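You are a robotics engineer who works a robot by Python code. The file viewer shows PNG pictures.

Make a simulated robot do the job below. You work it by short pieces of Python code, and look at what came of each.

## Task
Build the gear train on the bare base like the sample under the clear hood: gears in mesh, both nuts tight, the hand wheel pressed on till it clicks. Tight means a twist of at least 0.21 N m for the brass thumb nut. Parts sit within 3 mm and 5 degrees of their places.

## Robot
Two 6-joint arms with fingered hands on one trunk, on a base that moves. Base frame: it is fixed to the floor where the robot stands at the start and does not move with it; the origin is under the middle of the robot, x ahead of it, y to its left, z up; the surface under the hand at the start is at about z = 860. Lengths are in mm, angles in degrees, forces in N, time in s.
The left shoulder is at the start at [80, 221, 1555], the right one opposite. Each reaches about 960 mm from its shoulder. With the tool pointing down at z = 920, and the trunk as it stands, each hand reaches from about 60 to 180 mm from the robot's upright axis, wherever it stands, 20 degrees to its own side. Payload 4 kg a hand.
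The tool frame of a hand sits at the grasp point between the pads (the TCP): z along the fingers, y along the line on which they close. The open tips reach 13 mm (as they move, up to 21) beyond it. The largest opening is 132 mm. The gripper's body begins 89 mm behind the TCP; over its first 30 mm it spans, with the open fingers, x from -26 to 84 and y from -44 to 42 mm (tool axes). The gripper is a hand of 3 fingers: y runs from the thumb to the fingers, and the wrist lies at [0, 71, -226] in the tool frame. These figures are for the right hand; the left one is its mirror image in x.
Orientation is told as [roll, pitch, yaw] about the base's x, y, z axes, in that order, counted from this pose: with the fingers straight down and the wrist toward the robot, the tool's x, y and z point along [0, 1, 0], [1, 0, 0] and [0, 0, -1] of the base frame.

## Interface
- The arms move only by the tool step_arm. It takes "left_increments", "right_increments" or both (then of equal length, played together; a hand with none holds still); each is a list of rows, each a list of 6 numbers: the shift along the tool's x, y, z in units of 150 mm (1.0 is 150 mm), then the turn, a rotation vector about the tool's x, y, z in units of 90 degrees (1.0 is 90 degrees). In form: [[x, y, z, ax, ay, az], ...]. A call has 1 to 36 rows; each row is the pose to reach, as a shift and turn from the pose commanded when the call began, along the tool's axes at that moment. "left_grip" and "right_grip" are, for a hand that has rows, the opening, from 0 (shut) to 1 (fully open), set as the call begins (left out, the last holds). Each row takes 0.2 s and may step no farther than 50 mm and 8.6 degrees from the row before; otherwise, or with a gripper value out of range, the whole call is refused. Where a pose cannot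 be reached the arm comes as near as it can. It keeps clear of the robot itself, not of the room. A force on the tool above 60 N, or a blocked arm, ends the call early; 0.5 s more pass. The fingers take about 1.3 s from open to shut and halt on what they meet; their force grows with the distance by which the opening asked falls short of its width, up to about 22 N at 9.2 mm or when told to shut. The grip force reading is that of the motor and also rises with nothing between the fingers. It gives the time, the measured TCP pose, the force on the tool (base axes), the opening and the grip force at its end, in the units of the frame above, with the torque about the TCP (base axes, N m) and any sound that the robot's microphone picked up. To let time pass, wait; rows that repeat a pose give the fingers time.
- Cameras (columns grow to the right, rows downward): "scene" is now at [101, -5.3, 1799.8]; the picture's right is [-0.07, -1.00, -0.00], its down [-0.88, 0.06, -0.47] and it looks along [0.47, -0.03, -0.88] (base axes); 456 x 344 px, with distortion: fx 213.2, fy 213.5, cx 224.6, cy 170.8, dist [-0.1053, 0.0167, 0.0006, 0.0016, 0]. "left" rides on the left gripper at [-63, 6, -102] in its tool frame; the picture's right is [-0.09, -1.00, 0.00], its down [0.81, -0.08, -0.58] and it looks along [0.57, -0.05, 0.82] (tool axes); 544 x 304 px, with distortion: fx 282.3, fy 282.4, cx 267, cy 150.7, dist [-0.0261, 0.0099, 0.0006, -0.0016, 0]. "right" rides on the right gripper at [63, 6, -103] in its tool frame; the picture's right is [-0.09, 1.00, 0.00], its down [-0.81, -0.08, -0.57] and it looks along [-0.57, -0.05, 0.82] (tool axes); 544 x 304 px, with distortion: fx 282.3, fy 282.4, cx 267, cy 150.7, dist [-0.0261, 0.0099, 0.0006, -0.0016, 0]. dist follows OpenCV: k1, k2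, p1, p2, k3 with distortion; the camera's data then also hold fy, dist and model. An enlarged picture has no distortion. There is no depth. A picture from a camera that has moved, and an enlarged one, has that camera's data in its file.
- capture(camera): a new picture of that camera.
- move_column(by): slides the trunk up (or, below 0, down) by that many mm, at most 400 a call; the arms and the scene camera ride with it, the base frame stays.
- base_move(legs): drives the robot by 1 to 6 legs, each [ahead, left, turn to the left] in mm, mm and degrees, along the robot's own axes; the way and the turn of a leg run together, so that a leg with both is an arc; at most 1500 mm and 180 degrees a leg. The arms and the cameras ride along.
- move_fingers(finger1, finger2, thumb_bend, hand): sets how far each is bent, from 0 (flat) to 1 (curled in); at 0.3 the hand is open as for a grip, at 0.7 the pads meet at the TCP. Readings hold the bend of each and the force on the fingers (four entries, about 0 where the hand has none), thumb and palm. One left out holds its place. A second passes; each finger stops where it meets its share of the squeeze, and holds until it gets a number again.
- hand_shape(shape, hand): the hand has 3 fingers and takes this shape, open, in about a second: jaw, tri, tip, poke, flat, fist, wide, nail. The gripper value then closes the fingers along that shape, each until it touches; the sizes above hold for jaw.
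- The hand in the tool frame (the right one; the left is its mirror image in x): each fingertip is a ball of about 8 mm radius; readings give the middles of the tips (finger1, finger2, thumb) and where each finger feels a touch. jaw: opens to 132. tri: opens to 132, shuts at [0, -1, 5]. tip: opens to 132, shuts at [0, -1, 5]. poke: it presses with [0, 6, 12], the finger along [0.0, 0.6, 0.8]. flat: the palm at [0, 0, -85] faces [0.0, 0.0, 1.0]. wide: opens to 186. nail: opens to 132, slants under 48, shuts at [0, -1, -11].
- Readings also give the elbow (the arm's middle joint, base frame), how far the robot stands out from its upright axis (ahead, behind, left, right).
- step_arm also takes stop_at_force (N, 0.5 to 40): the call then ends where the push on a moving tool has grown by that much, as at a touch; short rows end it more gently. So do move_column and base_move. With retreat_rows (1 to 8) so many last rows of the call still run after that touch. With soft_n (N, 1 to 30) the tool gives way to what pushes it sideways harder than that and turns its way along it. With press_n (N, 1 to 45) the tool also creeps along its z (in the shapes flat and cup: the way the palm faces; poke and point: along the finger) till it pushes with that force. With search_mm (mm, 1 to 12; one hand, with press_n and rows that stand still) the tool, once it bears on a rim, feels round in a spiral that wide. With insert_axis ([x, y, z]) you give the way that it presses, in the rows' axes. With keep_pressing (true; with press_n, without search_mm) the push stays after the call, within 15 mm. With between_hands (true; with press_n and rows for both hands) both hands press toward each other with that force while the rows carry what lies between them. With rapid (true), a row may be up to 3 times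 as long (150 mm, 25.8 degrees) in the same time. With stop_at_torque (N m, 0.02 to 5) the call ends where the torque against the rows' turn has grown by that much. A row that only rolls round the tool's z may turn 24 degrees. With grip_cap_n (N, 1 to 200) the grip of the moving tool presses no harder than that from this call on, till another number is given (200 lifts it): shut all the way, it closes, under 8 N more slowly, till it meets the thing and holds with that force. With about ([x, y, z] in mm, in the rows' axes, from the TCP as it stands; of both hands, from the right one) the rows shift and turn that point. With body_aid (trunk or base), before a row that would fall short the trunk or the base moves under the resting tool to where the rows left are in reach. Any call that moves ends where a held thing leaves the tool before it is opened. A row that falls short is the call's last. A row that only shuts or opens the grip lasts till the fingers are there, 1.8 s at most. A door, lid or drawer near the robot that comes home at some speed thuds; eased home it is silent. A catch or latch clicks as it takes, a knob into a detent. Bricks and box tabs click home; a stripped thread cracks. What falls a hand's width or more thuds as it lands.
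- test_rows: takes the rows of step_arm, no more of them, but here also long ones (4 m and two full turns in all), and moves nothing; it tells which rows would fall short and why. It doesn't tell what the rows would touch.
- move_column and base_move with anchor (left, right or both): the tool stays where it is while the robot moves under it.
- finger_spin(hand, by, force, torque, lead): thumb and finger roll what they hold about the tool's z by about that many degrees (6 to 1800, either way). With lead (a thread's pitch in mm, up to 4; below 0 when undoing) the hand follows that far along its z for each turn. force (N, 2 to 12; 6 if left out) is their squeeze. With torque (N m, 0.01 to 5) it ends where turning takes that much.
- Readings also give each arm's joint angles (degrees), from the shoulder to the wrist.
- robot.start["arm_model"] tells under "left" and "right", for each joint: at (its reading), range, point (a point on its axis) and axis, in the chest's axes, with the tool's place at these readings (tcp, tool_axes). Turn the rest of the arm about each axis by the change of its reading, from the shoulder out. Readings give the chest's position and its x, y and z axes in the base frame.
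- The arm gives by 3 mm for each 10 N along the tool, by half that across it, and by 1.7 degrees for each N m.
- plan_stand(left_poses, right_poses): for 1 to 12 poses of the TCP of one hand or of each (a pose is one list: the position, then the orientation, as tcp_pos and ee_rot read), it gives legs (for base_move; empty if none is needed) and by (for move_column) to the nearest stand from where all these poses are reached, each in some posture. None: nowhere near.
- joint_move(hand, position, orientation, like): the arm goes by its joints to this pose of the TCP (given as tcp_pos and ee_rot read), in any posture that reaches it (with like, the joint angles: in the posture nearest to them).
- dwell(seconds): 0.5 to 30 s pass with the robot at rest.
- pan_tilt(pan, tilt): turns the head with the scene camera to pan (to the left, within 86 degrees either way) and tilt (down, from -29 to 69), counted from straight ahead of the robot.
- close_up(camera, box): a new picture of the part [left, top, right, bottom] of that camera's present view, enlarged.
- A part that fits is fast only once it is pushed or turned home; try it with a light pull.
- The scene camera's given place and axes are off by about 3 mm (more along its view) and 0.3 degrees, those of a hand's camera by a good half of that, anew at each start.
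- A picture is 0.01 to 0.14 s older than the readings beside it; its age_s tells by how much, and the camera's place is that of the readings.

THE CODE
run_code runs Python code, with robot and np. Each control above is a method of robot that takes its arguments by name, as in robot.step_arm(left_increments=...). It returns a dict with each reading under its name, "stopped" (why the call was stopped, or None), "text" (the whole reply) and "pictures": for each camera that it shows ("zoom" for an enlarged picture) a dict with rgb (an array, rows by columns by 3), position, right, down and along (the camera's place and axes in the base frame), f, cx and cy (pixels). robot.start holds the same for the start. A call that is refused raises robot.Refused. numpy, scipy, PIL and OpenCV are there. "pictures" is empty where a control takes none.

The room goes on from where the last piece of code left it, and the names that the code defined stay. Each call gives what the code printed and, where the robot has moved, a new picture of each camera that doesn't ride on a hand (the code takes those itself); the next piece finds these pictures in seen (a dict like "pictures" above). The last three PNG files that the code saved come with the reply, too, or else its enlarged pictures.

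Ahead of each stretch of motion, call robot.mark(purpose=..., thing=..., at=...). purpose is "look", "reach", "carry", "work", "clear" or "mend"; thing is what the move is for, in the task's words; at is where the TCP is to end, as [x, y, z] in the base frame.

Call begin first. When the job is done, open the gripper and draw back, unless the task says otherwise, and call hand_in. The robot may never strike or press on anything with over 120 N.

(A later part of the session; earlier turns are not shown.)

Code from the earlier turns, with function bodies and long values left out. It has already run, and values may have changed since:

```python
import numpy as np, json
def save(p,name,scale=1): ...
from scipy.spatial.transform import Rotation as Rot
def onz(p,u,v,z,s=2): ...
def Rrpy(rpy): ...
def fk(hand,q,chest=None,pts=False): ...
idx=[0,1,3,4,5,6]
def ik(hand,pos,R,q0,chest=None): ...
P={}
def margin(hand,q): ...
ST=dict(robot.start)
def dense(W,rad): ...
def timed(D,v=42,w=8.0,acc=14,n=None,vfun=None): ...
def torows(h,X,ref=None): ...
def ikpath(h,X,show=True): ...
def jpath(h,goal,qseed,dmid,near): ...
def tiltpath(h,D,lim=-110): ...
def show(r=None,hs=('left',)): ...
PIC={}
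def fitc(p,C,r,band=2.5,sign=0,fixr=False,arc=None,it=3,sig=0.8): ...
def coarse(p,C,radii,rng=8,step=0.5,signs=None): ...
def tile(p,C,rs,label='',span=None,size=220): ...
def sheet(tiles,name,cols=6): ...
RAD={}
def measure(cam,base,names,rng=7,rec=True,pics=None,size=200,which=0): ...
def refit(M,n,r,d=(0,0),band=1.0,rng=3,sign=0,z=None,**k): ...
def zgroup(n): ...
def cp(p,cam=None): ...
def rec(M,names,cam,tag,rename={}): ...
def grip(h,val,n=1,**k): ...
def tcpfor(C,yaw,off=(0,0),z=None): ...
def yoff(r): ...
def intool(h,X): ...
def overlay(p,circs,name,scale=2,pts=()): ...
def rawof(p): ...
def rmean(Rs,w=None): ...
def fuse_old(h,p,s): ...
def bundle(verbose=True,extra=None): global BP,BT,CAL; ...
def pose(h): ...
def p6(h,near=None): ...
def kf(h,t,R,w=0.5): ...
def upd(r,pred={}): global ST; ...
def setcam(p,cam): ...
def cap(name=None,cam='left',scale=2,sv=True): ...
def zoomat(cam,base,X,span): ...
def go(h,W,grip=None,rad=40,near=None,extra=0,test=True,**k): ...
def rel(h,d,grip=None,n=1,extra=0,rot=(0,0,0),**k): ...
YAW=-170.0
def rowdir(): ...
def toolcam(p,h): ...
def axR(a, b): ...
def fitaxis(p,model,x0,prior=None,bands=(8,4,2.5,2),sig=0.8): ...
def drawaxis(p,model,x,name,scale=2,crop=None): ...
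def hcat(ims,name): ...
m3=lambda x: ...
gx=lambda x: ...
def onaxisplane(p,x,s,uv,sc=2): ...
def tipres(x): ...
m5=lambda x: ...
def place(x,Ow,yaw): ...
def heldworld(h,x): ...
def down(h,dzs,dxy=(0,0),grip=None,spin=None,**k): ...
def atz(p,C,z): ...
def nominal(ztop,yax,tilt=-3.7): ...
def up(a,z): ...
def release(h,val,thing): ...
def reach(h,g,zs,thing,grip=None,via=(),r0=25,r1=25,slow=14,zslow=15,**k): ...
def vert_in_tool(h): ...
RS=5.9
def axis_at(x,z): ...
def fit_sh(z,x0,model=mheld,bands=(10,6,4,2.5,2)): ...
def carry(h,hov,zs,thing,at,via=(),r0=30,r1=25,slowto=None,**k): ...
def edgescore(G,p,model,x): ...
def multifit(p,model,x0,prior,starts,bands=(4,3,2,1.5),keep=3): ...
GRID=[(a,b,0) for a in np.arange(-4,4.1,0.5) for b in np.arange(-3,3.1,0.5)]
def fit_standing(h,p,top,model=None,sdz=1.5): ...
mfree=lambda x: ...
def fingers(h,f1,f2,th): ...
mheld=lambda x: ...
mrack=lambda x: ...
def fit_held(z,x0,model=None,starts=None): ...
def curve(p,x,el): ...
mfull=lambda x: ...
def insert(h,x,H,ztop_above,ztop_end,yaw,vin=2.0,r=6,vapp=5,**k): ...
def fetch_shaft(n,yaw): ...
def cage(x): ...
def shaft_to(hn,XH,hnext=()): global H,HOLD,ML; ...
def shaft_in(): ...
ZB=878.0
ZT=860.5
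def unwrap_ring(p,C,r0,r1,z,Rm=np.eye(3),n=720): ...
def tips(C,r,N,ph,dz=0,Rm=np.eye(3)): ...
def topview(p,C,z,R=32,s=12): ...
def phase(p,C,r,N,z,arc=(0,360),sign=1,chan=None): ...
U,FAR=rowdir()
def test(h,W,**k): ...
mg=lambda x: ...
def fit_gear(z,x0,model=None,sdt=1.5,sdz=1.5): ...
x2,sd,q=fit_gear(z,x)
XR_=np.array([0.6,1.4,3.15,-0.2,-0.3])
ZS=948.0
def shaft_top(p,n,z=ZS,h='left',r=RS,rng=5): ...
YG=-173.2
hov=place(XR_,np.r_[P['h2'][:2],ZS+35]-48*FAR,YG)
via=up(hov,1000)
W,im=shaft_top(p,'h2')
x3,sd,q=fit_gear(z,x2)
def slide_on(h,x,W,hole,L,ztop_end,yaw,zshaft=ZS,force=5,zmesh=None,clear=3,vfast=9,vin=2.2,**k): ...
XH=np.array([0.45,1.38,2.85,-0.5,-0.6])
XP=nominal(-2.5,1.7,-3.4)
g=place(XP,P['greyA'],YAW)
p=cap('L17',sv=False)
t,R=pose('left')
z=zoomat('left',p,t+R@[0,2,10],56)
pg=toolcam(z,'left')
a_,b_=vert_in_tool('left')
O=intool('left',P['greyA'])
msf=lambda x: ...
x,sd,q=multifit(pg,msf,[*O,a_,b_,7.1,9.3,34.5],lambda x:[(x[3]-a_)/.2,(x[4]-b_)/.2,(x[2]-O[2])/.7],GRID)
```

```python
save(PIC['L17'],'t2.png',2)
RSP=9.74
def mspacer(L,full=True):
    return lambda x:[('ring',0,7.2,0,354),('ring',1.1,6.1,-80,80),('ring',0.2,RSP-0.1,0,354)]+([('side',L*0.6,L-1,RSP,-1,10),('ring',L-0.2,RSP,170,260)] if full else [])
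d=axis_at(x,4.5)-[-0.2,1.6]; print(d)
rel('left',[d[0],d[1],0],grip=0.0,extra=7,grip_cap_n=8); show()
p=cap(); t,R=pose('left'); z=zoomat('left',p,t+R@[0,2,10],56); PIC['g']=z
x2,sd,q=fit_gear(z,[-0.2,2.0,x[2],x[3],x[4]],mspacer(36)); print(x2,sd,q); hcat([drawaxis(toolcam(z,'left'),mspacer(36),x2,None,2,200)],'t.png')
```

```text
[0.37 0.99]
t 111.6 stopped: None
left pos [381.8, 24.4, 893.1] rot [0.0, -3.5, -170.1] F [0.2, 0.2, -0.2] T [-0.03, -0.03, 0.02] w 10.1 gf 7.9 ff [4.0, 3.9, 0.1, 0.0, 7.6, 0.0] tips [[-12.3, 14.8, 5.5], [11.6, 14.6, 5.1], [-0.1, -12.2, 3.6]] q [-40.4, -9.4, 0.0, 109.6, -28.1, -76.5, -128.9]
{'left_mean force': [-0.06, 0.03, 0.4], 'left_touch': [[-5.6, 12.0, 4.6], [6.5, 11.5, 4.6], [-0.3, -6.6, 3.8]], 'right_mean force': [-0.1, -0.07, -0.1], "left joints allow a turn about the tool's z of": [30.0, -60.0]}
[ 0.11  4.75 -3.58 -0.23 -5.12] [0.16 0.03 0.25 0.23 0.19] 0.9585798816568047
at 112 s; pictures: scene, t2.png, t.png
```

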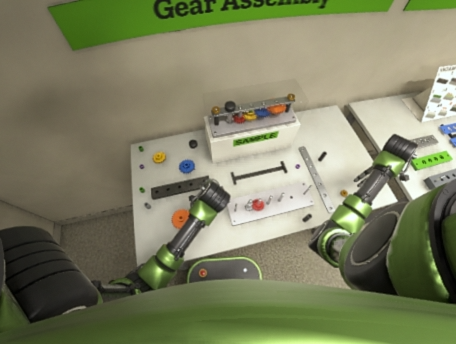

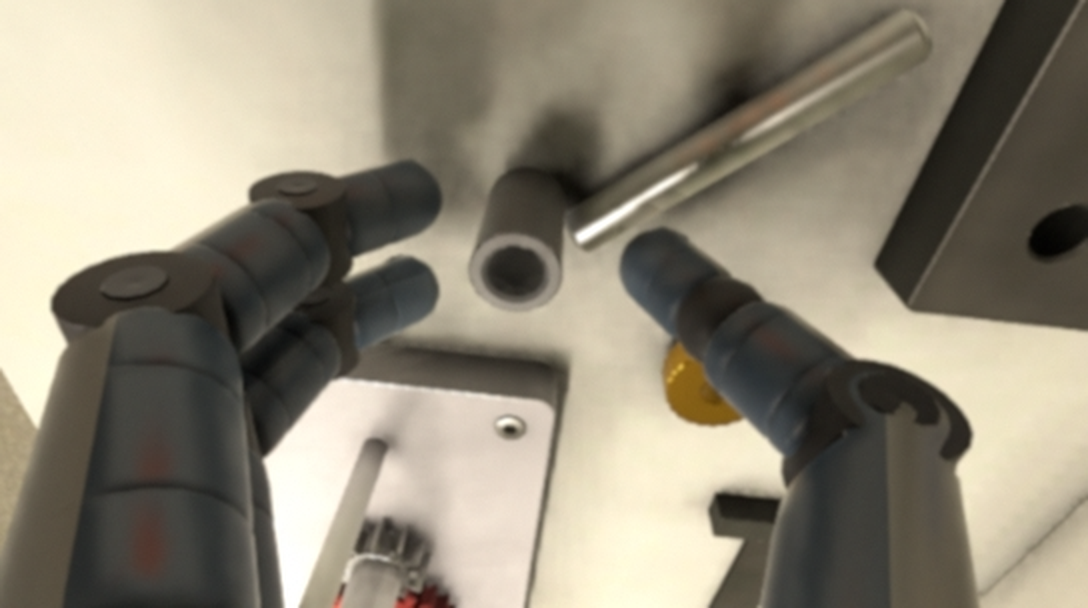

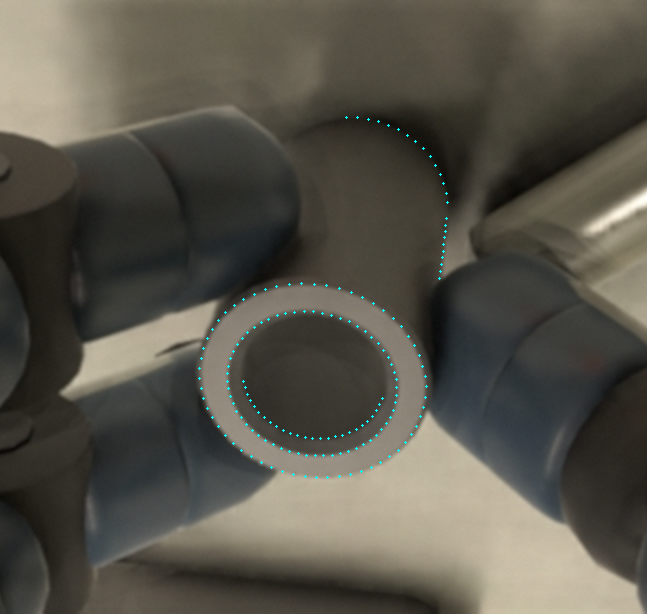

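```python
FA=onz(PIC['L17'],921,31,ZT+5.9); FB=onz(PIC['L17'],577,229,ZT+5.9); print('fallen',FA,FB,np.linalg.norm(FA-FB))
def spacer_hover(h,thing,x0,L,hn,zseat,yaw=YAW,zs=None,off=26,zshaft=ZS,via=None,r0=45,model=None,side=-1,**k):
    global XH,W
    hov=place(x0,np.r_[P[hn][:2],zshaft+L+9]+side*off*FAR,yaw); zs=zs or 973+L+x0[2]
    v=up(hov,max(zs,hov[2]+4)); v[:3]+=side*8*FAR-14*U*(1 if h=='left' else -1)
    carry(h,hov,zs,thing,place(x0,np.r_[P[hn][:2],zseat+L],yaw),via=(via or [])+[v],r0=r0,r1=18,**k); show(hs=(h,))
    p=cap('last',cam=h,sv=False); W,im=shaft_top(p,hn,z=zshaft,h=h); t,R=pose(h); z=zoomat(h,p,t+R@[0,2,10],56); m=model or mspacer(L)
    XH,sd,q=multifit(toolcam(z,h),m,x0,lambda x:[(x[3]-x0[3])/1.5,(x[4]-x0[4])/3,(x[2]-x0[2])/1],[(a,b,0,0,c) for a in np.arange(-1.5,1.6,.5) for b in np.arange(-2,2.1,.5) for c in(-3,-1.5,0,1.5,3)])
    print(XH,sd,q); hcat([im,drawaxis(toolcam(z,h),m,XH,None,2,80)],'t.png')
spacer_hover('left','grey spacer',x2,36,'h2',901,r0=60)
```

```text
fallen [445.6   86.12 866.4 ] [392.51  22.47 866.4 ] 82.88918558992061
t 114.2 stopped: None
left pos [350.8, -162.1, 988.3] rot [0.0, -4.9, -170.0] F [0.2, -0.1, -0.2] T [0.02, -0.02, 0.0] w 10.0 gf 7.7 ff [4.2, 4.2, 0.0, 0.1, 7.4, 0.0] tips [[-12.3, 14.8, 5.5], [11.6, 14.6, 5.1], [-0.1, -12.2, 3.6]] q [-60.8, 12.5, 0.0, 101.2, -33.4, -98.9, -118.9]
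{'left_touch': [[-7.6, 12.4, 4.6], [6.7, 11.1, 5.0], [-0.5, -5.6, 4.5]], "left joints allow a turn about the tool's z of": [50.0, -30.0]}
top h2 [ 370.66 -157.82  948.52] [-0.16  0.46  0.52] q 0.64
[ 0.36  4.86 -3.24 -0.29 -5.18] [0.15 0.03 0.23 0.18 0.16] 0.9349112426035503
at 114 s; pictures: scene, t.png
```

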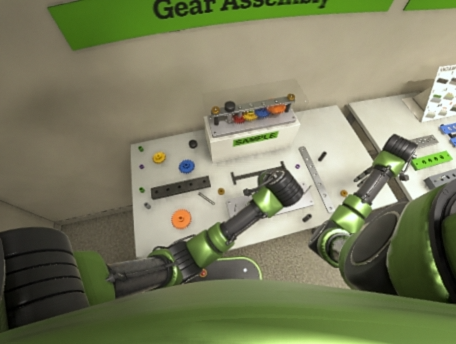

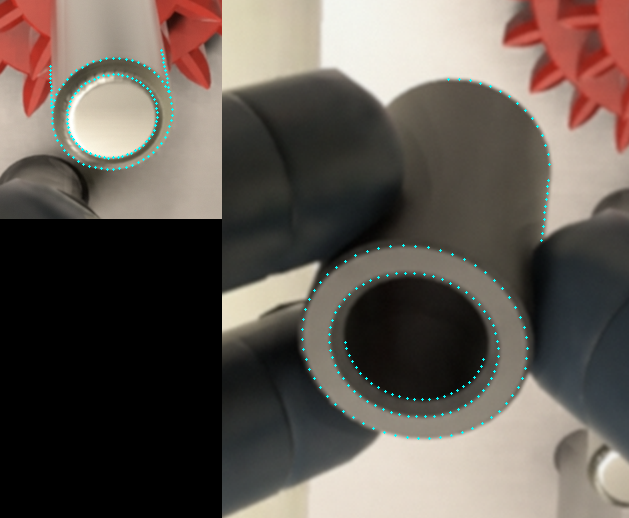

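```python
slide_on('left',XH,W,P['h2'],36,934,YAW,force=4,zmesh=941); show(); print(heldworld('left',XH))
p=cap('L18',sv=False); t,R=pose('left'); z=zoomat('left',p,t+R@[-5,0,10],80); PIC['g3']=z; save(z,'t.png',2)
```

```text
STOPPED stopped in row 17 (left hand): the force on the tool changed by as much as was asked; the commanded pose now lies on the row's line, as far along as the tool got
t 119.2 stopped: stopped in row 17 (left hand): the force on the tool changed by as much as was asked; the commanded pose now lies on the row's line, as far along as the tool got
left pos [375.3, -158.2, 932.9] rot [0.4, -5.0, -170.3] F [-0.8, -0.1, 1.7] T [0.04, 0.0, -0.01] w 10.9 gf 8.0 ff [4.9, 5.2, 0.1, 0.0, 7.9, 0.1] tips [[-11.8, 14.0, 5.0], [11.7, 14.5, 6.1], [-0.1, -13.5, 3.9]] q [-57.6, 11.7, 0.0, 92.9, -31.8, -89.2, -116.3]
{'left_touch': [[-7.8, 11.4, 4.7], [6.5, 10.0, 4.8], [0.3, -6.4, 3.5]], "left joints allow a turn about the tool's z of": [50.0, -40.0], 'stopped in row 17 (left hand)': "the force on the tool changed by as much as was asked; the commanded pose now lies on the row's line, as far along as the tool got"}
(array([ 370.87, -159.3 ,  936.56]), array([ 0., -0., -1.]))
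at 119 s; pictures: scene, t.png
```

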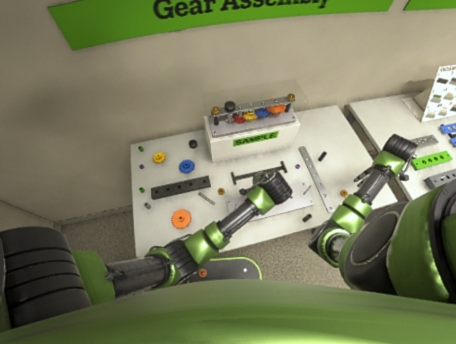

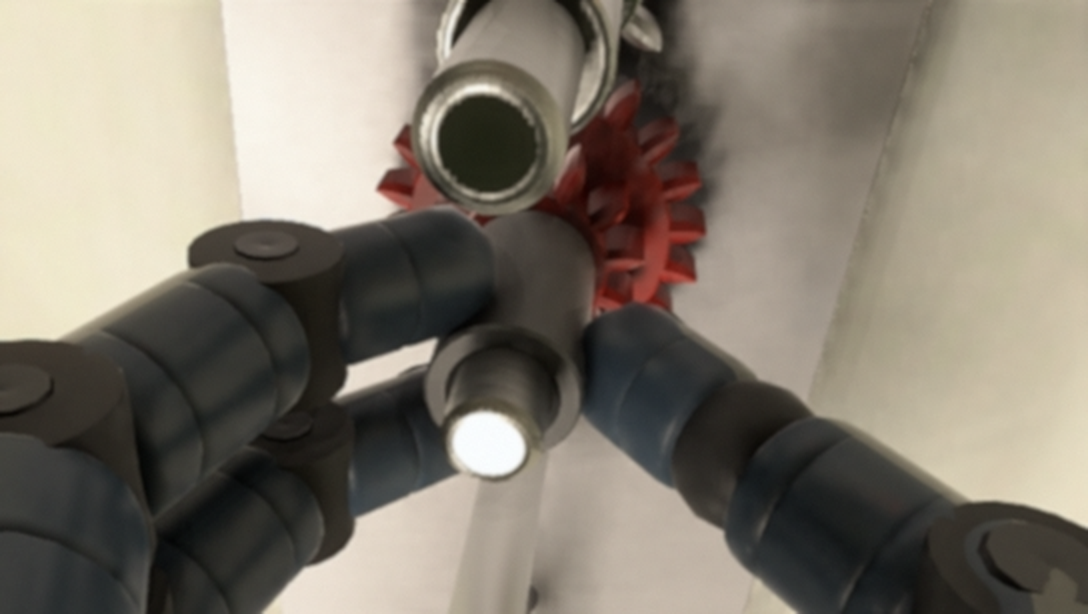

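```python
def Rhor(h,az):
    z=np.array([np.cos(np.radians(az)),np.sin(np.radians(az)),0]); x=np.array([0,0,-1. if h=='left' else 1.]); return np.stack([x,np.cross(z,x),z],1)
def iksR(hand,pos,R,chest):
    out=[]
    for q5,q6,q7 in [(0,-80,0),(0,-60,120),(0,-60,-120),(120,70,0),(-120,70,0),(60,-60,120),(-60,-60,-120),(90,-60,-150),(-90,-60,150),(0,60,0)]:
        q,e=ik(hand,np.array(pos,float),R,[-20 if hand=='left' else 20,0,0,70,q5,q6,q7],chest)
        if e<3 and not any(np.abs(q-o).max()<5 for o in out): out.append(q)
    return [np.round(q[idx]).astype(int).tolist() for q in out]
ch=np.array(ST['chest position']); G=(FA+FB)/2
for yaw in(140,150,155,160): print('left pick',yaw,iksR('left',np.r_[G[:2],868],Rrpy([0,0,yaw]),ch))
print('right pick',iksR('right',np.r_[G[:2],868],Rrpy([0,0,140]),ch))
for h in('left','right'):
    for az in(-20,0,10,30,50):
        R=Rhor(h,az); pos=np.r_[P['h5'][:2],912 if h=='left' else 928]+10*R[:,2]
        print(h,'h5',az,iksR(h,pos,R,ch),'| low',iksR(h,pos,R,ch+[0,0,-100]))
for az in(-20,0,20,40):
    R=Rhor('left',az); print('left rack',az,iksR('left',np.r_[494,59,915]+10*R[:,2],R,ch))
```

```text
left pick 140 [[-22, -11, 106, 13, -57, 159]]
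left pick 150 []
left pick 155 []
left pick 160 [[-27, -11, 106, -5, -56, -172]]
right pick [[-48, 8, 86, -40, -92, -94], [-48, 8, 86, 140, 92, 86]]
left h5 -20 [[-70, 16, 42, 18, 33, 75], [-70, 16, 42, -162, -33, -105]] | low [[-70, 6, 74, 46, 14, 45], [-70, 6, 74, -134, -14, -135]]
left h5 0 [] | low [[-77, 16, 61, 74, 39, 21], [-77, 16, 61, -106, -39, -159]]
left h5 10 [] | low [[-79, 24, 50, 76, 51, 22], [-79, 24, 50, -104, -51, -158]]
left h5 30 [] | low []
left h5 50 [] | low []
right h5 -20 [[39, -30, 90, 107, -64, -34], [39, -30, 90, -73, 64, 146]] | low [[39, -38, 112, 99, -60, -18], [39, -38, 112, -81, 60, 162]]
right h5 0 [[56, -22, 86, 87, -95, -26], [56, -22, 86, -93, 95, 154]] | low [[56, -28, 108, 89, -96, -10], [56, -28, 108, -91, 96, 170]]
right h5 10 [[58, -17, 82, 82, -106, -26], [58, -17, 82, -98, 106, 154]] | low [[58, -22, 104, 87, -108, -8], [58, -23, 104, -93, 108, 172]]
right h5 30 [] | low []
right h5 50 [] | low []
left rack -20 [[-5, -13, 77, 107, -59, -31], [-5, -13, 77, -73, 59, 149]]
left rack 0 [[-24, -16, 79, 147, -31, -61], [-24, -16, 79, -33, 31, 119]]
left rack 20 [[-41, -11, 75, 42, 33, 53], [-41, -11, 75, -139, -33, -126]]
left rack 40 [[-50, -1, 65, 70, 54, 33], [-50, -1, 65, -110, -55, -147]]
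at 119 s; pictures: none, as the robot has not moved
```

```python
def reachD(h,g,zs,via=(),r0=25,r1=25):
    a=p6(h,g[5]); z0,z1=(zs if hasattr(zs,'__len__') else (zs,zs))
    W=[a,up(a,z0)]+[np.array(v,float) for v in via]+[up(g,z1),g]
    return dense(W,[(r0,45)]+[50]*len(via)+[(45,r1)]),(lambda x:14 if (np.hypot(*(x[:2]-g[:2]))<8 and x[2]<g[2]+15) else 44)
def go2(DL,DR,vl=None,vr=None,nl=None,**k):
    n=max(len(timed(DL,vfun=vl)),len(timed(DR,vfun=vr))); assert n<=36,n
    XL=timed(DL,vfun=vl,n=n); XR=timed(DR,vfun=vr,n=n); A=dict(left_increments=torows('left',XL),right_increments=torows('right',XR))
    t=robot.test_rows(**A)['text']
    if 'every row is in reach' not in t: print(t); raise Exception('short')
    r=robot.step_arm(**A,**k); ok=not r['stopped']
    upd(r,{h:(X[-1,:3],Rrpy(X[-1,3:])) if ok else None for h,X in(('left',XL),('right',XR))})
    if r['stopped']: print('STOPPED',r['stopped'])
    return r
release('left',0.24,'grey spacer')
XP=nominal(-0.7,3.0,-4.5); XP[0]=0
gl=place(XP,P['greenB'],-157); XSO=nominal(-3.5,3.0,-4.5); gr=place(XSO,P['so2'],120); print(gl,gr)
DL,vl=reachD('left',gl,(1000,950),via=[[410,20,1000,0,-4.5,-166]],r0=18,r1=35)
a=p6('right',120); DR=dense([a,up(gr,985),gr],[(60,30)]); vr=lambda x:14 if x[2]<gr[2]+15 else 44
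robot.mark(purpose='reach',thing='green spacer and black standoff',at=[float(v) for v in gl[:3]])
go2(DL,DR,vl,vr,right_grip=0.28,grip_cap_n=8); show(hs=('left','right'))
def look_standing(h,top,L,model,span=56):
    p=cap('last',cam=h,sv=False); t,R=pose(h); z=zoomat(h,p,t+R@[0,2,L/3],span); PIC['g'+h]=z
    pg=toolcam(z,h); a_,b_=vert_in_tool(h); O=intool(h,top)
    x,sd,q=multifit(pg,model,[*O,a_,b_,L],lambda x:[(x[3]-a_)/.2,(x[4]-b_)/.2,(x[2]-O[2])/1,(x[5]-L)/1.5],GRID)
    print(h,x,sd,round(q,2),heldworld(h,x)[0]-top); return x,drawaxis(pg,model,x,None,2,130)
msp=lambda x:[('ring',0,7.2,0,354),('ring',1.1,6.1,-80,80),('ring',0.2,RSP-0.1,0,354),('side',2,x[5]-2,RSP,1,15),('side',2,x[5]-2,RSP,-1,15),('ring',x[5]-.2,RSP,100,260)]
mso=lambda x:[('ring',0,5.3,0,354),('ring',0.3,9.9,0,354),('side',2,x[5]-2,10,1,30),('side',2,x[5]-2,10,-1,30),('ring',x[5]-.3,10,-80,80)]
xl,i1=look_standing('left',P['greenB'],23.5,msp); xr,i2=look_standing('right',P['so2'],60,mso,66); hcat([i1,i2],'t.png')
```

```text
[ 478.44  336.1   882.07   -0.     -4.5  -157.  ] [ 302.12 -350.72  917.43    0.     -4.5   120.  ]
right hand would fall short: row 14, 15, 16, 17, 18, 19 (row 14: the arm would meet the robot's body; short by 10.0 mm and 0.0 degrees; the last pose is in reach with the trunk moved by -100.0 mm; with body_aid the robot looks for a place from which the rows are in reach)
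left fingertips at the last pose, as now bent (base frame): [[449.0, 339.0, 878.0], [458.0, 317.0, 877.0], [498.0, 347.0, 875.0]]
right fingertips at the last pose, as now bent (base frame): [[254.0, -293.0, 918.0], [275.0, -281.0, 918.0], [339.0, -416.0, 908.0]]
Traceback (most recent call last):
  File "code80", line 20, in <module>
    go2(DL,DR,vl,vr,right_grip=0.28,grip_cap_n=8); show(hs=('left','right'))
    ~~~^^^^^^^^^^^^^^^^^^^^^^^^^^^^^^^^^^^^^^^^^^
  File "code80", line 9, in go2
    if 'every row is in reach' not in t: print(t); raise Exception('short')
                                                   ^^^^^^^^^^^^^^^^^^^^^^^^
Exception: short
at 120 s; pictures: scene
```

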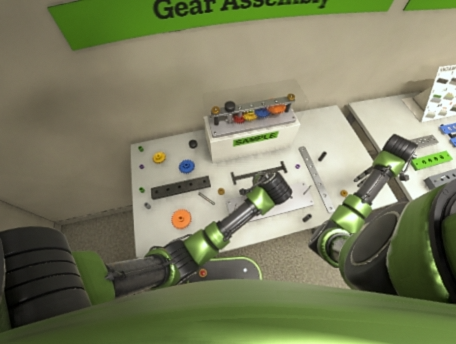

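```python
def rowsR(h,poses):
    p0,R0_=pose(h); return [np.r_[R0_.T@(np.array(p)-p0)/150,Rot.from_matrix(R0_.T@R).as_rotvec(degrees=True)/90].tolist() for p,R in poses]
def testR(h,poses): return robot.test_rows(**{h+'_increments':rowsR(h,poses)})['text'].split('\n')[0]
def PR(a): return np.array(a[:3],float),Rrpy(a[3:])
for yaw in(105,90,75,60):
    gr=place(XSO,P['so2'],yaw); print(yaw,testR('right',[PR(up(gr,985)),PR(gr)]))
P['sL']=P['h1']-55*U; P['sR']=P['h5']+60*U
pick=np.r_[405,38,862,0,0,140.2]
for az in(5,0,-10,-20):
    R=Rhor('right',az); pos=np.r_[P['h5'][:2],928]+10*R[:,2]
    q0=np.array([-48,8,0,86,-40,-92,-94.]); q0,_=ik('right',pick[:3]+[0,0,120],Rrpy(pick[3:]),q0,ch); q1,e=ik('right',pos+[0,0,60],R,[56,-22,0,86,87,-95,-26],ch)
    mid=[fk('right',q0+(q1-q0)*t,ch) for t in np.linspace(0.1,0.9,9)]
    mid=[(m[0]*[1,1,0]+[0,0,1060],m[1]) for m in mid]
    print(az,testR('right',[PR([400,-300,1050,0,0,125]),PR(up(pick,1000)),PR(pick),PR(up(pick,980))]+mid+[(pos+[0,0,60],R),(pos,R)]))
```

```text
105 right hand would fall short: row 2 (row 2: the arm would meet the robot's body; short by 55.0 mm and 0.0 degrees; the last pose is in reach with the trunk moved by -100.0 mm; with body_aid the robot looks for a place from which the rows are in reach)
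90 every row is in reach
75 every row is in reach
60 right hand would fall short: row 1 (row 1: joint 5 at its end (1 is at the shoulder); short by 6.0 mm and 1.0 degrees; another posture of the arm reaches the last pose; with body_aid the robot looks for a place from which the rows are in reach)
5 right hand would fall short: row 2, 3, 4, 5, 6, 7, 8, 9, 10, 11, 12, 13, 14, 15 (row 2: the arm would meet the other arm; short by 304.0 mm and 13.0 degrees; another posture of the arm reaches the last pose; with body_aid the robot looks for a place from which the rows are in reach)
0 right hand would fall short: row 2, 3, 4, 5, 6, 7, 8, 9, 10, 11, 12, 13, 14, 15 (row 2: the arm would meet the other arm; short by 304.0 mm and 13.0 degrees; another posture of the arm reaches the last pose; with body_aid the robot looks for a place from which the rows are in reach)
-10 right hand would fall short: row 2, 3, 4, 5, 6, 7, 8, 9, 10, 11, 12, 13, 14, 15 (row 2: the arm would meet the other arm; short by 304.0 mm and 13.0 degrees; the last pose is in reach with the trunk moved by 50.0 mm; with body_aid the robot looks for a place from which the rows are in reach)
-20 right hand would fall short: row 2, 3, 4, 5, 6, 7, 8, 9, 10, 11, 12, 13, 14, 15 (row 2: the arm would meet the other arm; short by 304.0 mm and 13.0 degrees; the last pose is in reach with the trunk moved by 100.0 mm; with body_aid the robot looks for a place from which the rows are in reach)
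at 120 s; pictures: scene
```

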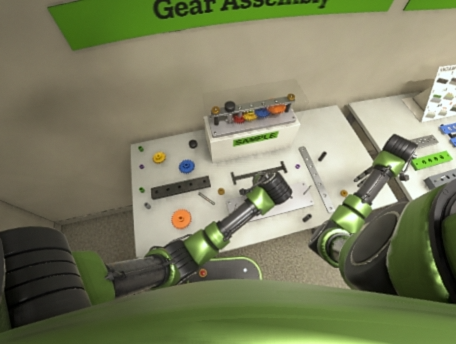

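```python
gr=place(XSO,P['so2'],86)
a=p6('right',110); DR=dense([a,up(gr,985),gr],[(60,30)])
robot.mark(purpose='reach',thing='green spacer and black standoff',at=[float(v) for v in gl[:3]])
go2(DL,DR,vl,vr,right_grip=0.28,grip_cap_n=8); show(hs=('left','right'))
def look_standing(h,top,L,model,span=56):
    p=cap('last',cam=h,sv=False); t,R=pose(h); z=zoomat(h,p,t+R@[0,2,L/3],span); PIC['g'+h]=z
    pg=toolcam(z,h); a_,b_=vert_in_tool(h); O=intool(h,top)
    x,sd,q=multifit(pg,model,[*O,a_,b_,L],lambda x:[(x[3]-a_)/.2,(x[4]-b_)/.2,(x[2]-O[2])/1,(x[5]-L)/1.5],GRID)
    print(h,x,sd,round(q,2),heldworld(h,x)[0]-top); return x,drawaxis(pg,model,x,None,2,130)
msp=lambda x:[('ring',0,7.2,0,354),('ring',1.1,6.1,-80,80),('ring',0.2,RSP-0.1,0,354),('side',2,x[5]-2,RSP,1,15),('side',2,x[5]-2,RSP,-1,15),('ring',x[5]-.2,RSP,100,260)]
mso=lambda x:[('ring',0,5.3,0,354),('ring',0.3,9.9,0,354),('side',2,x[5]-2,10,1,30),('side',2,x[5]-2,10,-1,30),('ring',x[5]-.3,10,-80,80)]
xl,i1=look_standing('left',P['greenB'],23.5,msp); xr,i2=look_standing('right',P['so2'],60,mso,66); hcat([i1,i2],'t.png')
```

```text
t 125.5 stopped: None
left pos [476.6, 338.2, 880.7] rot [-0.2, -4.9, -156.8] F [0.1, 0.0, 0.8] T [-0.01, 0.02, -0.02] w 30.8 gf 0.1 ff [0.0, 0.0, 0.1, 0.0, 0.1, 0.1] tips [[-11.8, 23.6, 4.8], [12.1, 24.4, 6.0], [-0.3, -24.7, 4.8]] q [15.3, -3.2, 0.0, 101.7, -5.3, -63.7, -171.2]
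right pos [299.3, -351.8, 917.8] rot [0.0, -4.4, 86.3] F [-0.6, -0.4, 0.8] T [0.04, -0.02, -0.02] w 37.1 gf 0.0 ff [0.1, 0.0, 0.0, 0.0, 0.0, 0.0] tips [[12.2, 26.9, 4.8], [-12.0, 27.2, 5.6], [-0.3, -28.6, 3.7]] q [19.3, -22.3, 0.0, 124.4, -34.1, -91.0, -109.6]
{"left joints allow a turn about the tool's z of": [0.0, -100.0], "right joints allow a turn about the tool's z of": [30.0, 0.0]}
left [ 1.47  2.53 -2.6   0.04 -4.73 24.61] [0.19 0.03 0.28 0.19 0.16 0.38] 0.83 [-0.72  0.29  0.44]
right [ 0.41  4.83 -2.38  0.05 -4.35 60.31] [0.18 0.04 0.3  0.17 0.09 0.64] 0.77 [-1.81  0.68 -0.52]
at 126 s; pictures: scene, t.png
```

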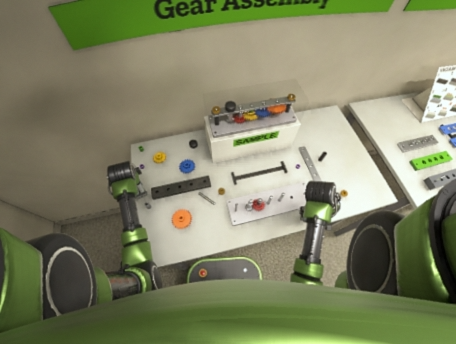

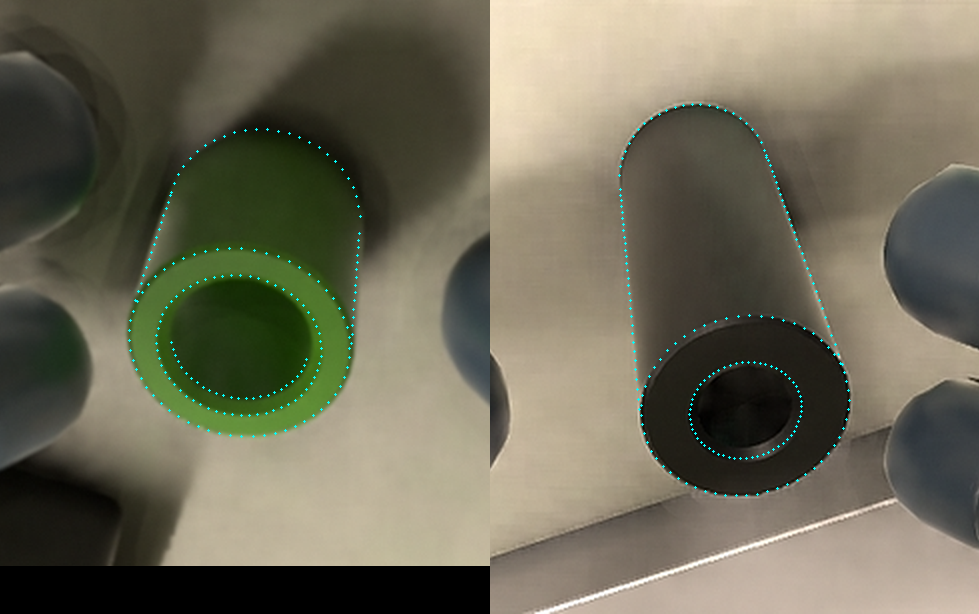

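```python
d=axis_at(xr,4.5)-[0,2.6]; print(d)
rel('right',[d[0],d[1],0],grip=0.0,extra=7,grip_cap_n=8); show(hs=('right',))
def mstand(L=60): return lambda x:[('ring',0,5.3,0,354),('ring',0.4,10,0,354),('side',30,L-1,10,1,20),('ring',L-.4,10,-80,10)]
p=cap(cam='right'); t,R=pose('right'); z=zoomat('right',p,t+R@[0,2,18],66)
xs2,sd,q=multifit(toolcam(z,'right'),mstand(),[0,3.5,xr[2],xr[3],xr[4]],lambda x:[(x[3]-xr[3])/1.5,(x[4]-xr[4])/3,(x[2]-xr[2])/1],[(a,b,0,0,c) for a in np.arange(-1.5,1.6,.5) for b in np.arange(-2,2.1,.5) for c in(-3,-1.5,0,1.5,3)])
print(xs2,sd,q); hcat([drawaxis(toolcam(z,'right'),mstand(),xs2,None,2,130)],'t.png')
ch=np.array(ST['chest position'])
for az in(5,0,-10,-20):
    R=Rhor('right',az); pos=np.r_[P['h5'][:2],928]+10*R[:,2]
    q0=np.array([-48,8,0,86,-40,-92,-94.]); q0,_=ik('right',pick[:3]+[0,0,120],Rrpy(pick[3:]),q0,ch); q1,e=ik('right',pos+[0,0,60],R,[56,-22,0,86,87,-95,-26],ch)
    mid=[fk('right',q0+(q1-q0)*t,ch) for t in np.linspace(0.1,0.9,9)]
    if az==0: print([np.round(m[0]) for m in mid])
    mid=[(m[0]*[1,1,0]+[0,0,1060],m[1]) for m in mid]
    print(az,testR('right',[PR([330,-300,1000,0,0,110]),PR([330,-100,1000,0,0,160]),PR(up(pick,980)),PR(pick),PR(up(pick,980))]+mid+[(pos+[0,0,60],R),(pos,R)]))
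```

```text
[0.41 1.7 ]
t 127.3 stopped: None
right pos [298.8, -350.3, 917.3] rot [0.0, -4.4, 86.3] F [0.3, 0.2, 0.5] T [0.0, -0.02, -0.01] w 12.3 gf 8.5 ff [4.0, 3.6, 0.1, 0.0, 7.3, 0.0] tips [[11.8, 14.1, 5.6], [-12.8, 12.6, 4.8], [-0.7, -12.9, 4.6]] q [19.0, -22.4, 0.0, 124.5, -34.2, -91.1, -109.3]
{'left_mean force': [0.17, 0.14, 0.05], 'right_mean force': [0.02, -0.01, 0.12], 'right_touch': [[6.5, 8.6, 5.4], [-6.8, 10.3, 4.6], [1.0, -7.3, 4.1]], "right joints allow a turn about the tool's z of": [30.0, 0.0]}
[-1.76  3.81 -1.69  1.47 -4.91] [0.23 0.05 0.37 0.16 0.14] 0.7647058823529411
5 right hand would fall short: row 6, 7, 8, 9, 10, 11, 12, 13, 14, 15 (row 6: joint 5 at its end (1 is at the shoulder); short by 37.0 mm and 8.0 degrees; another posture of the arm reaches the last pose; with body_aid the robot looks for a place from which the rows are in reach)
[array([410.,   8., 945.]), array([409., -17., 920.]), array([408., -39., 906.]), array([410., -60., 903.]), array([416., -83., 909.]), array([ 424., -113.,  921.]), array([ 431., -152.,  938.]), array([ 434., -198.,  955.]), array([ 426., -251.,  972.])]
0 right hand would fall short: row 6, 7, 8, 9, 10, 11, 12, 13, 14, 15, 16 (row 6: joint 5 at its end (1 is at the shoulder); short by 35.0 mm and 7.0 degrees; another posture of the arm reaches the last pose; with body_aid the robot looks for a place from which the rows are in reach)
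-10 right hand would fall short: row 6, 7, 8, 9, 10, 11, 12, 13, 14, 15, 16 (row 6: joint 5 at its end (1 is at the shoulder); short by 31.0 mm and 6.0 degrees; the last pose is in reach with the trunk moved by 50.0 mm; with body_aid the robot looks for a place from which the rows are in reach)
-20 right hand would fall short: row 6, 7, 8, 9, 13, 14, 15, 16 (row 6: joint 5 at its end (1 is at the shoulder); short by 24.0 mm and 5.0 degrees; the last pose is in reach with the trunk moved by 100.0 mm; with body_aid the robot looks for a place from which the rows are in reach)
at 127 s; pictures: scene, t.png
```

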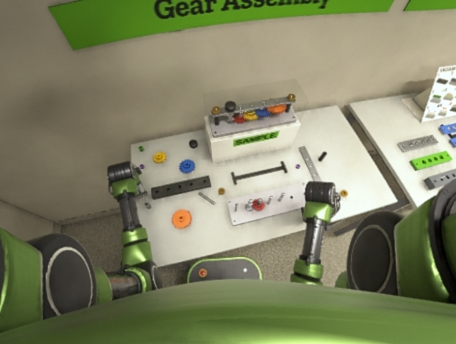

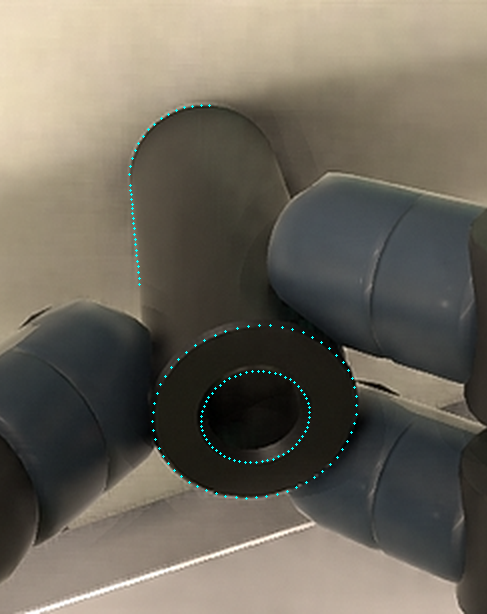

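```python
ZSTUD=965.0; YS=172
hov=place(np.array([-0.7,3.8,-1.7,0.5,-4.9]),np.r_[P['sL'][:2],ZSTUD+60+9]-24*FAR,YS); print(hov)
a=p6('right',86)
robot.mark(purpose='carry',thing='black standoff',at=[float(P['sL'][0]),float(P['sL'][1]),936])
go('right',[up(a,965),[318,-230,1015,0,-4.6,125],hov],rad=[(30,40),(60,60)],near=86,vfun=lambda x:14 if x[2]<a[2]+8 else 44); show(hs=('right',))
p=cap('R5',cam='right'); t,R=pose('right'); z=zoomat('right',p,t+R@[0,-6,30],70); PIC['gr']=z; save(z,'t.png',2)
```

```text
[ 333.99  -69.9  1031.98   -0.5    -4.9   172.02]
t 130.8 stopped: None
right pos [334.9, -70.3, 1031.5] rot [-0.5, -5.0, 171.6] F [0.1, -0.3, -0.1] T [0.01, -0.01, 0.0] w 10.8 gf 8.1 ff [4.1, 3.4, 0.0, 0.0, 6.7, 0.1] tips [[11.5, 13.3, 5.5], [-12.8, 12.6, 4.8], [0.7, -14.3, 4.5]] q [-37.4, -12.9, 0.0, 137.5, -24.2, -97.4, -143.0]
{'right_touch': [[7.2, 8.8, 4.7], [-6.5, 10.1, 5.1], [1.5, -7.0, 4.2]], "right joints allow a turn about the tool's z of": [30.0, -30.0]}
at 131 s; pictures: scene, R5.png, t.png
```

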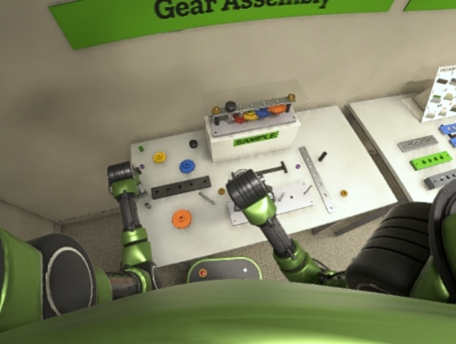

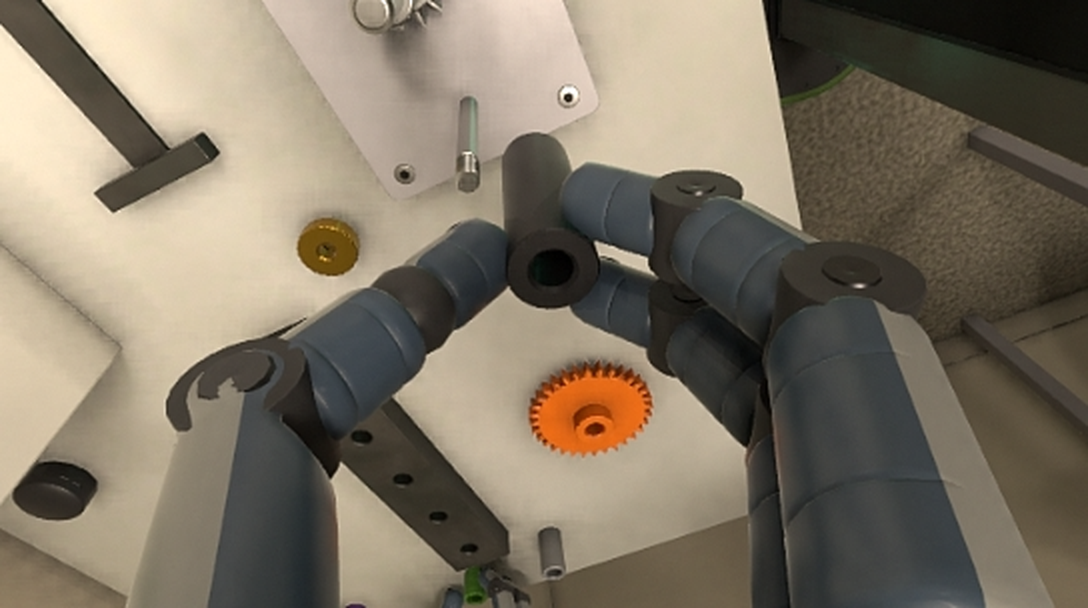

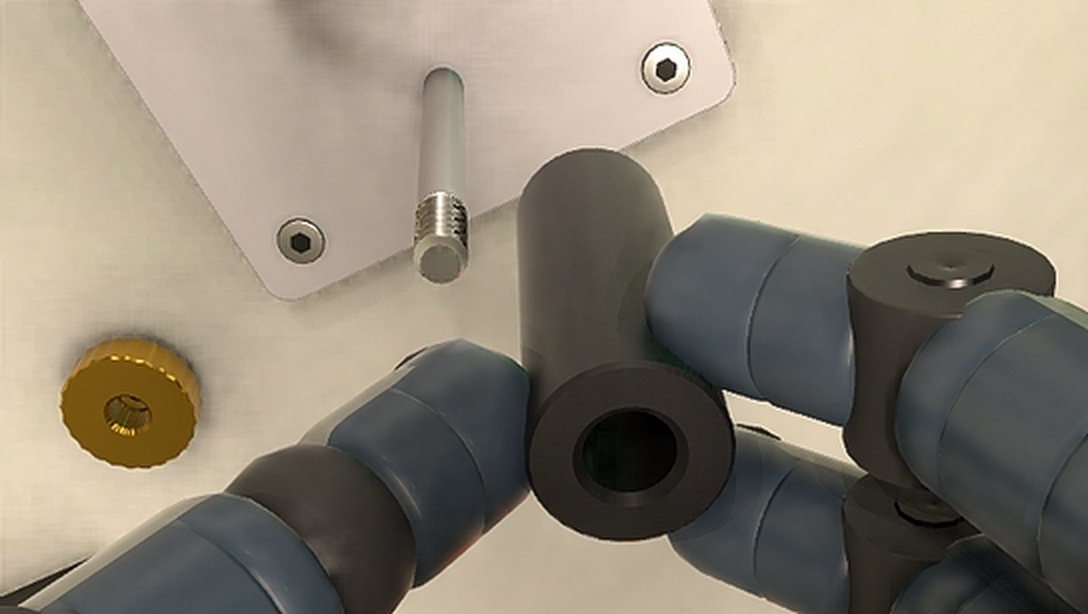

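```python
RAD['c1']=[4.7]; RAD['orange']=[6.2,12.3]; P['c1']=np.array([394,-42,879.]); P['orange'][2]=883.3
MR5,T=measure('right',PIC['R5'],['c1','c2','nutL','orange'],rng=4,size=170)
for n,(p_,C,r,q) in MR5.items(): print(n,C,C-P[n],round(r,2),round(q,2))
def stud_fit(h,p,n,L=87.):
    T0=np.r_[P[n][:2],ZB+L]; zz=zoomat(h,p,T0-[0,0,35],48); a,b=vert_in_tool(h); O=intool(h,T0); pz=toolcam(zz,h)
    a0=100 if h=='left' else -80
    m=lambda x:[('ring',0,x[7],0,354),('side',20,x[5]-2,x[6],1,40),('side',20,x[5]-2,x[6],-1,40),('ring',x[5],x[6],a0,a0+160)]
    x,sd,q=multifit(pz,m,[*O,a,b,L,3.9,2.9],lambda x:[(x[3]-a)/.05,(x[4]-b)/.1,(heldworld(h,x)[0][2]-x[5]-ZB)/0.3],[(u,v,w,0,0,-w) for u in np.arange(-3,3.1,.5) for v in np.arange(-2,2.1,.5) for w in(-3,-1.5,0,1.5,3)])
    W=heldworld(h,x)[0]; print('stud',W,W-T0,x[5:],sd,q); return W,drawaxis(pz,m,x,None,1,40)
W,im=stud_fit('right',PIC['R5'],'sL')
mstand2=lambda x:[('ring',0,5.3,0,354),('ring',0.4,10,0,354),('side',20,59,10,1,30),('side',45,59,10,-1,12),('ring',59.9,10,-80,80)]
XH,sd,q=multifit(toolcam(PIC['gr'],'right'),mstand2,xs2,lambda x:[(x[3]-1)/2,(x[4]+5)/3,(x[2]+2.2)/1],[(a,b,0,c,e) for a in np.arange(-1,1.6,.5) for b in np.arange(-1.5,1.6,.5) for c in(-1.5,0,1.5) for e in(-1.5,0,1.5)])
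print(XH,sd,q); hcat([im,drawaxis(toolcam(PIC['gr'],'right'),mstand2,XH,None,2,60)],'t.png'); sheet(T,'t2.png')
```

```text
c1 [391.96 -41.13 879.  ] [-2.04  0.87  0.  ] 4.83 0.91
c2 [309.38 -55.9  878.97] [-0.9  0.6  0. ] 4.74 0.98
nutL [446.03 -10.83 875.33] [-0.88  0.92  0.  ] 5.07 0.71
orange [335.96 157.66 883.3 ] [-1.85  0.26  0.  ] 6.13 0.98
stud [353.19 -63.76 964.83] [-0.92  0.76 -0.17] [86.83  3.95  2.93] [0.15 0.07 0.36 0.05 0.04 0.31 0.05 0.03] 0.9636363636363636
[-0.31  3.17 -2.94 -0.37 -3.48] [0.19 0.05 0.3  0.13 0.08] 0.8440860215053764
at 131 s; pictures: t.png, t2.png
```

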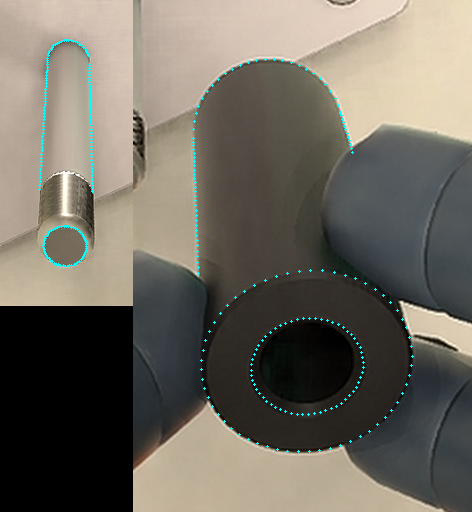

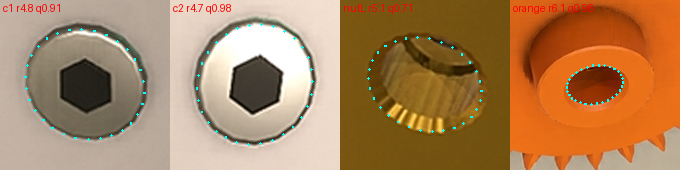

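```python
rec(MR5,['c1','c2','orange'],'right','R5')
slide_on('right',XH,W,W,60.3,935,YS,zshaft=964.8,force=4,zmesh=943); show(hs=('right',)); print(heldworld('right',XH))
p=cap('R6',cam='right')
```

```text
t 136.7 stopped: None
right pos [356.9, -64.6, 934.9] rot [0.3, -3.5, 172.0] F [0.1, -0.3, 1.8] T [-0.03, 0.0, -0.01] w 10.8 gf 8.0 ff [4.9, 3.6, 0.0, 0.0, 7.0, 0.1] tips [[11.5, 13.3, 5.5], [-12.8, 12.6, 4.8], [0.7, -14.3, 4.5]] q [-37.0, -15.6, 0.0, 122.1, -25.6, -80.1, -136.5]
{'right_touch': [[7.0, 8.9, 4.3], [-6.8, 9.8, 5.0], [1.5, -7.4, 4.1]], "right joints allow a turn about the tool's z of": [50.0, -30.0]}
(array([353.64, -63.82, 936.72]), array([-0.,  0., -1.]))
at 137 s; pictures: scene, R6.png
```

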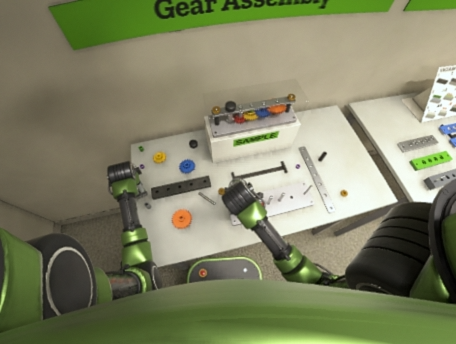

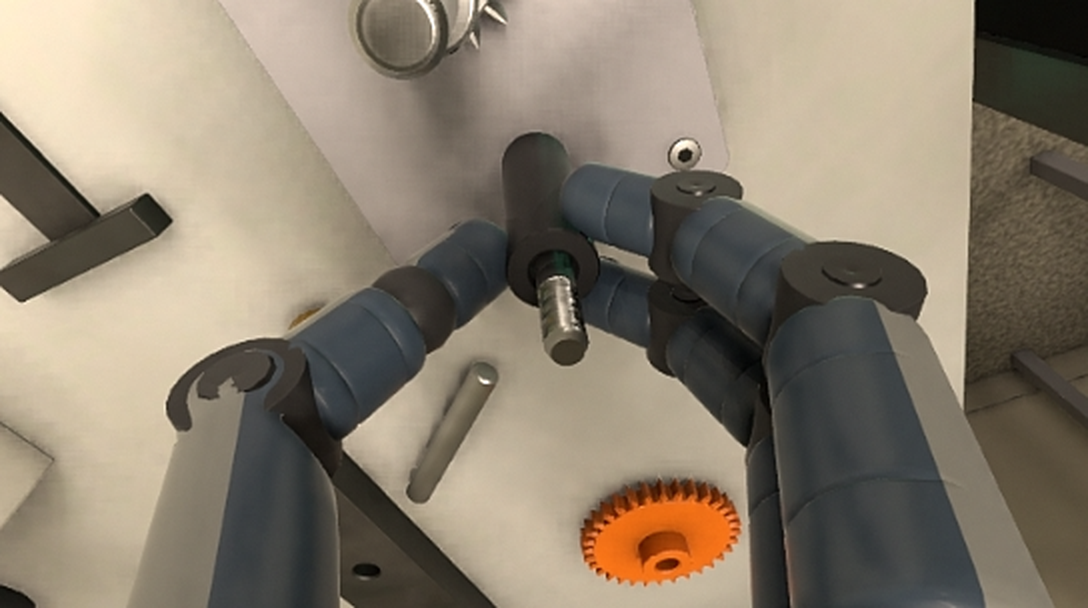

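```python
def fit_lying(h,p,A,B,r=RS,zc=ZT+RS,span=75):
    z=zoomat(h,p,(A+B)/2,span); d=(B-A)/np.linalg.norm(B-A); L=84.0
    # frame whose z runs along the shaft
    Rw=np.stack([np.cross([0,0,1.],d),[0,0,1.],d],1); q=dict(z); q['position']=Rw.T@(z['position']-A)
    for k in('right','down','along'): q[k]=Rw.T@z[k]
    m=lambda x:[('side',2,x[5]-2,r,1,60),('side',2,x[5]-2,r,-1,60),('ring',x[5]-.4,r,0,354),('ring',x[5],4.42,0,354),('ring',0.4,r,30,150)]
    x,sd,qq=multifit(q,m,[0,0,0,0,0,L],lambda x:[x[1]/0.7,x[4]/.1,(x[5]-L)/1],[(a,0,c,e) for a in np.arange(-3,3.1,.5) for c in np.arange(-3,3.1,1) for e in(-3,-2,-1,0,1,2,3)])
    A2=A+Rw@x[:3]; B2=A2+Rw@axR(x[3],x[4])[:,2]*x[5]; print('lying',A2,B2,x[5],qq); return A2,B2,drawaxis(q,m,x,None,2,40)
A2,B2,im=fit_lying('right',PIC['R6'],FA,FB); hcat([im],'t2.png')
dAB=(B2-A2)/np.linalg.norm(B2-A2); YF=(np.degrees(np.arctan2(dAB[1],dAB[0]))-90)%360; GF=B2-22*dAB; print(YF,GF)
robot.mark(purpose='clear',thing='black standoff',at=[float(v) for v in p6('right')[:3]])
upd(robot.hand_shape(shape='nail',hand='right')); show(hs=('right',))
a=p6('right',YS); g=np.r_[GF[:2],900,0,0,YF]
robot.mark(purpose='mend',thing='fallen plain shaft',at=[float(GF[0]),float(GF[1]),862])
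go('right',[up(a,992),up(g,985),g],rad=[(12,30),(30,30)],grip=0.19,near=YS); show(hs=('right',))
p=cap('R7',cam='right')
```

```text
lying [444.91  84.15 866.37] [393.    19.91 866.42] 82.58975609361845 0.8372093023255814
141.05694292858425 [406.83  37.03 866.41]
t 137.6 stopped: None
right pos [356.0, -64.2, 933.1] rot [0.3, -3.5, 172.0] F [0.4, -1.0, 1.1] T [0.04, -0.01, -0.01] w 128.8 gf 0.0 ff [0.0, 0.1, 0.1, 0.0, 0.0, 0.1] tips [[11.7, 67.3, 7.5], [-12.6, 66.5, 6.7], [0.1, -71.6, 5.7]] q [-37.1, -15.6, 0.0, 121.8, -25.6, -79.9, -136.4]
t 140.2 stopped: None
right pos [408.6, 36.7, 899.1] rot [0.1, 0.2, 141.3] F [0.2, -0.1, -0.4] T [0.02, 0.0, 0.0] w 25.6 gf 0.0 ff [0.0, 0.1, 0.0, 0.1, 0.0, 0.0] tips [[11.3, 20.6, -10.5], [-12.0, 20.1, -10.5], [-0.8, -20.9, -11.2]] q [-48.2, 3.7, 0.0, 96.2, -40.4, -95.6, -98.7]
{"right joints allow a turn about the tool's z of": [30.0, -70.0]}
at 140 s; pictures: scene, t2.png, R7.png
```

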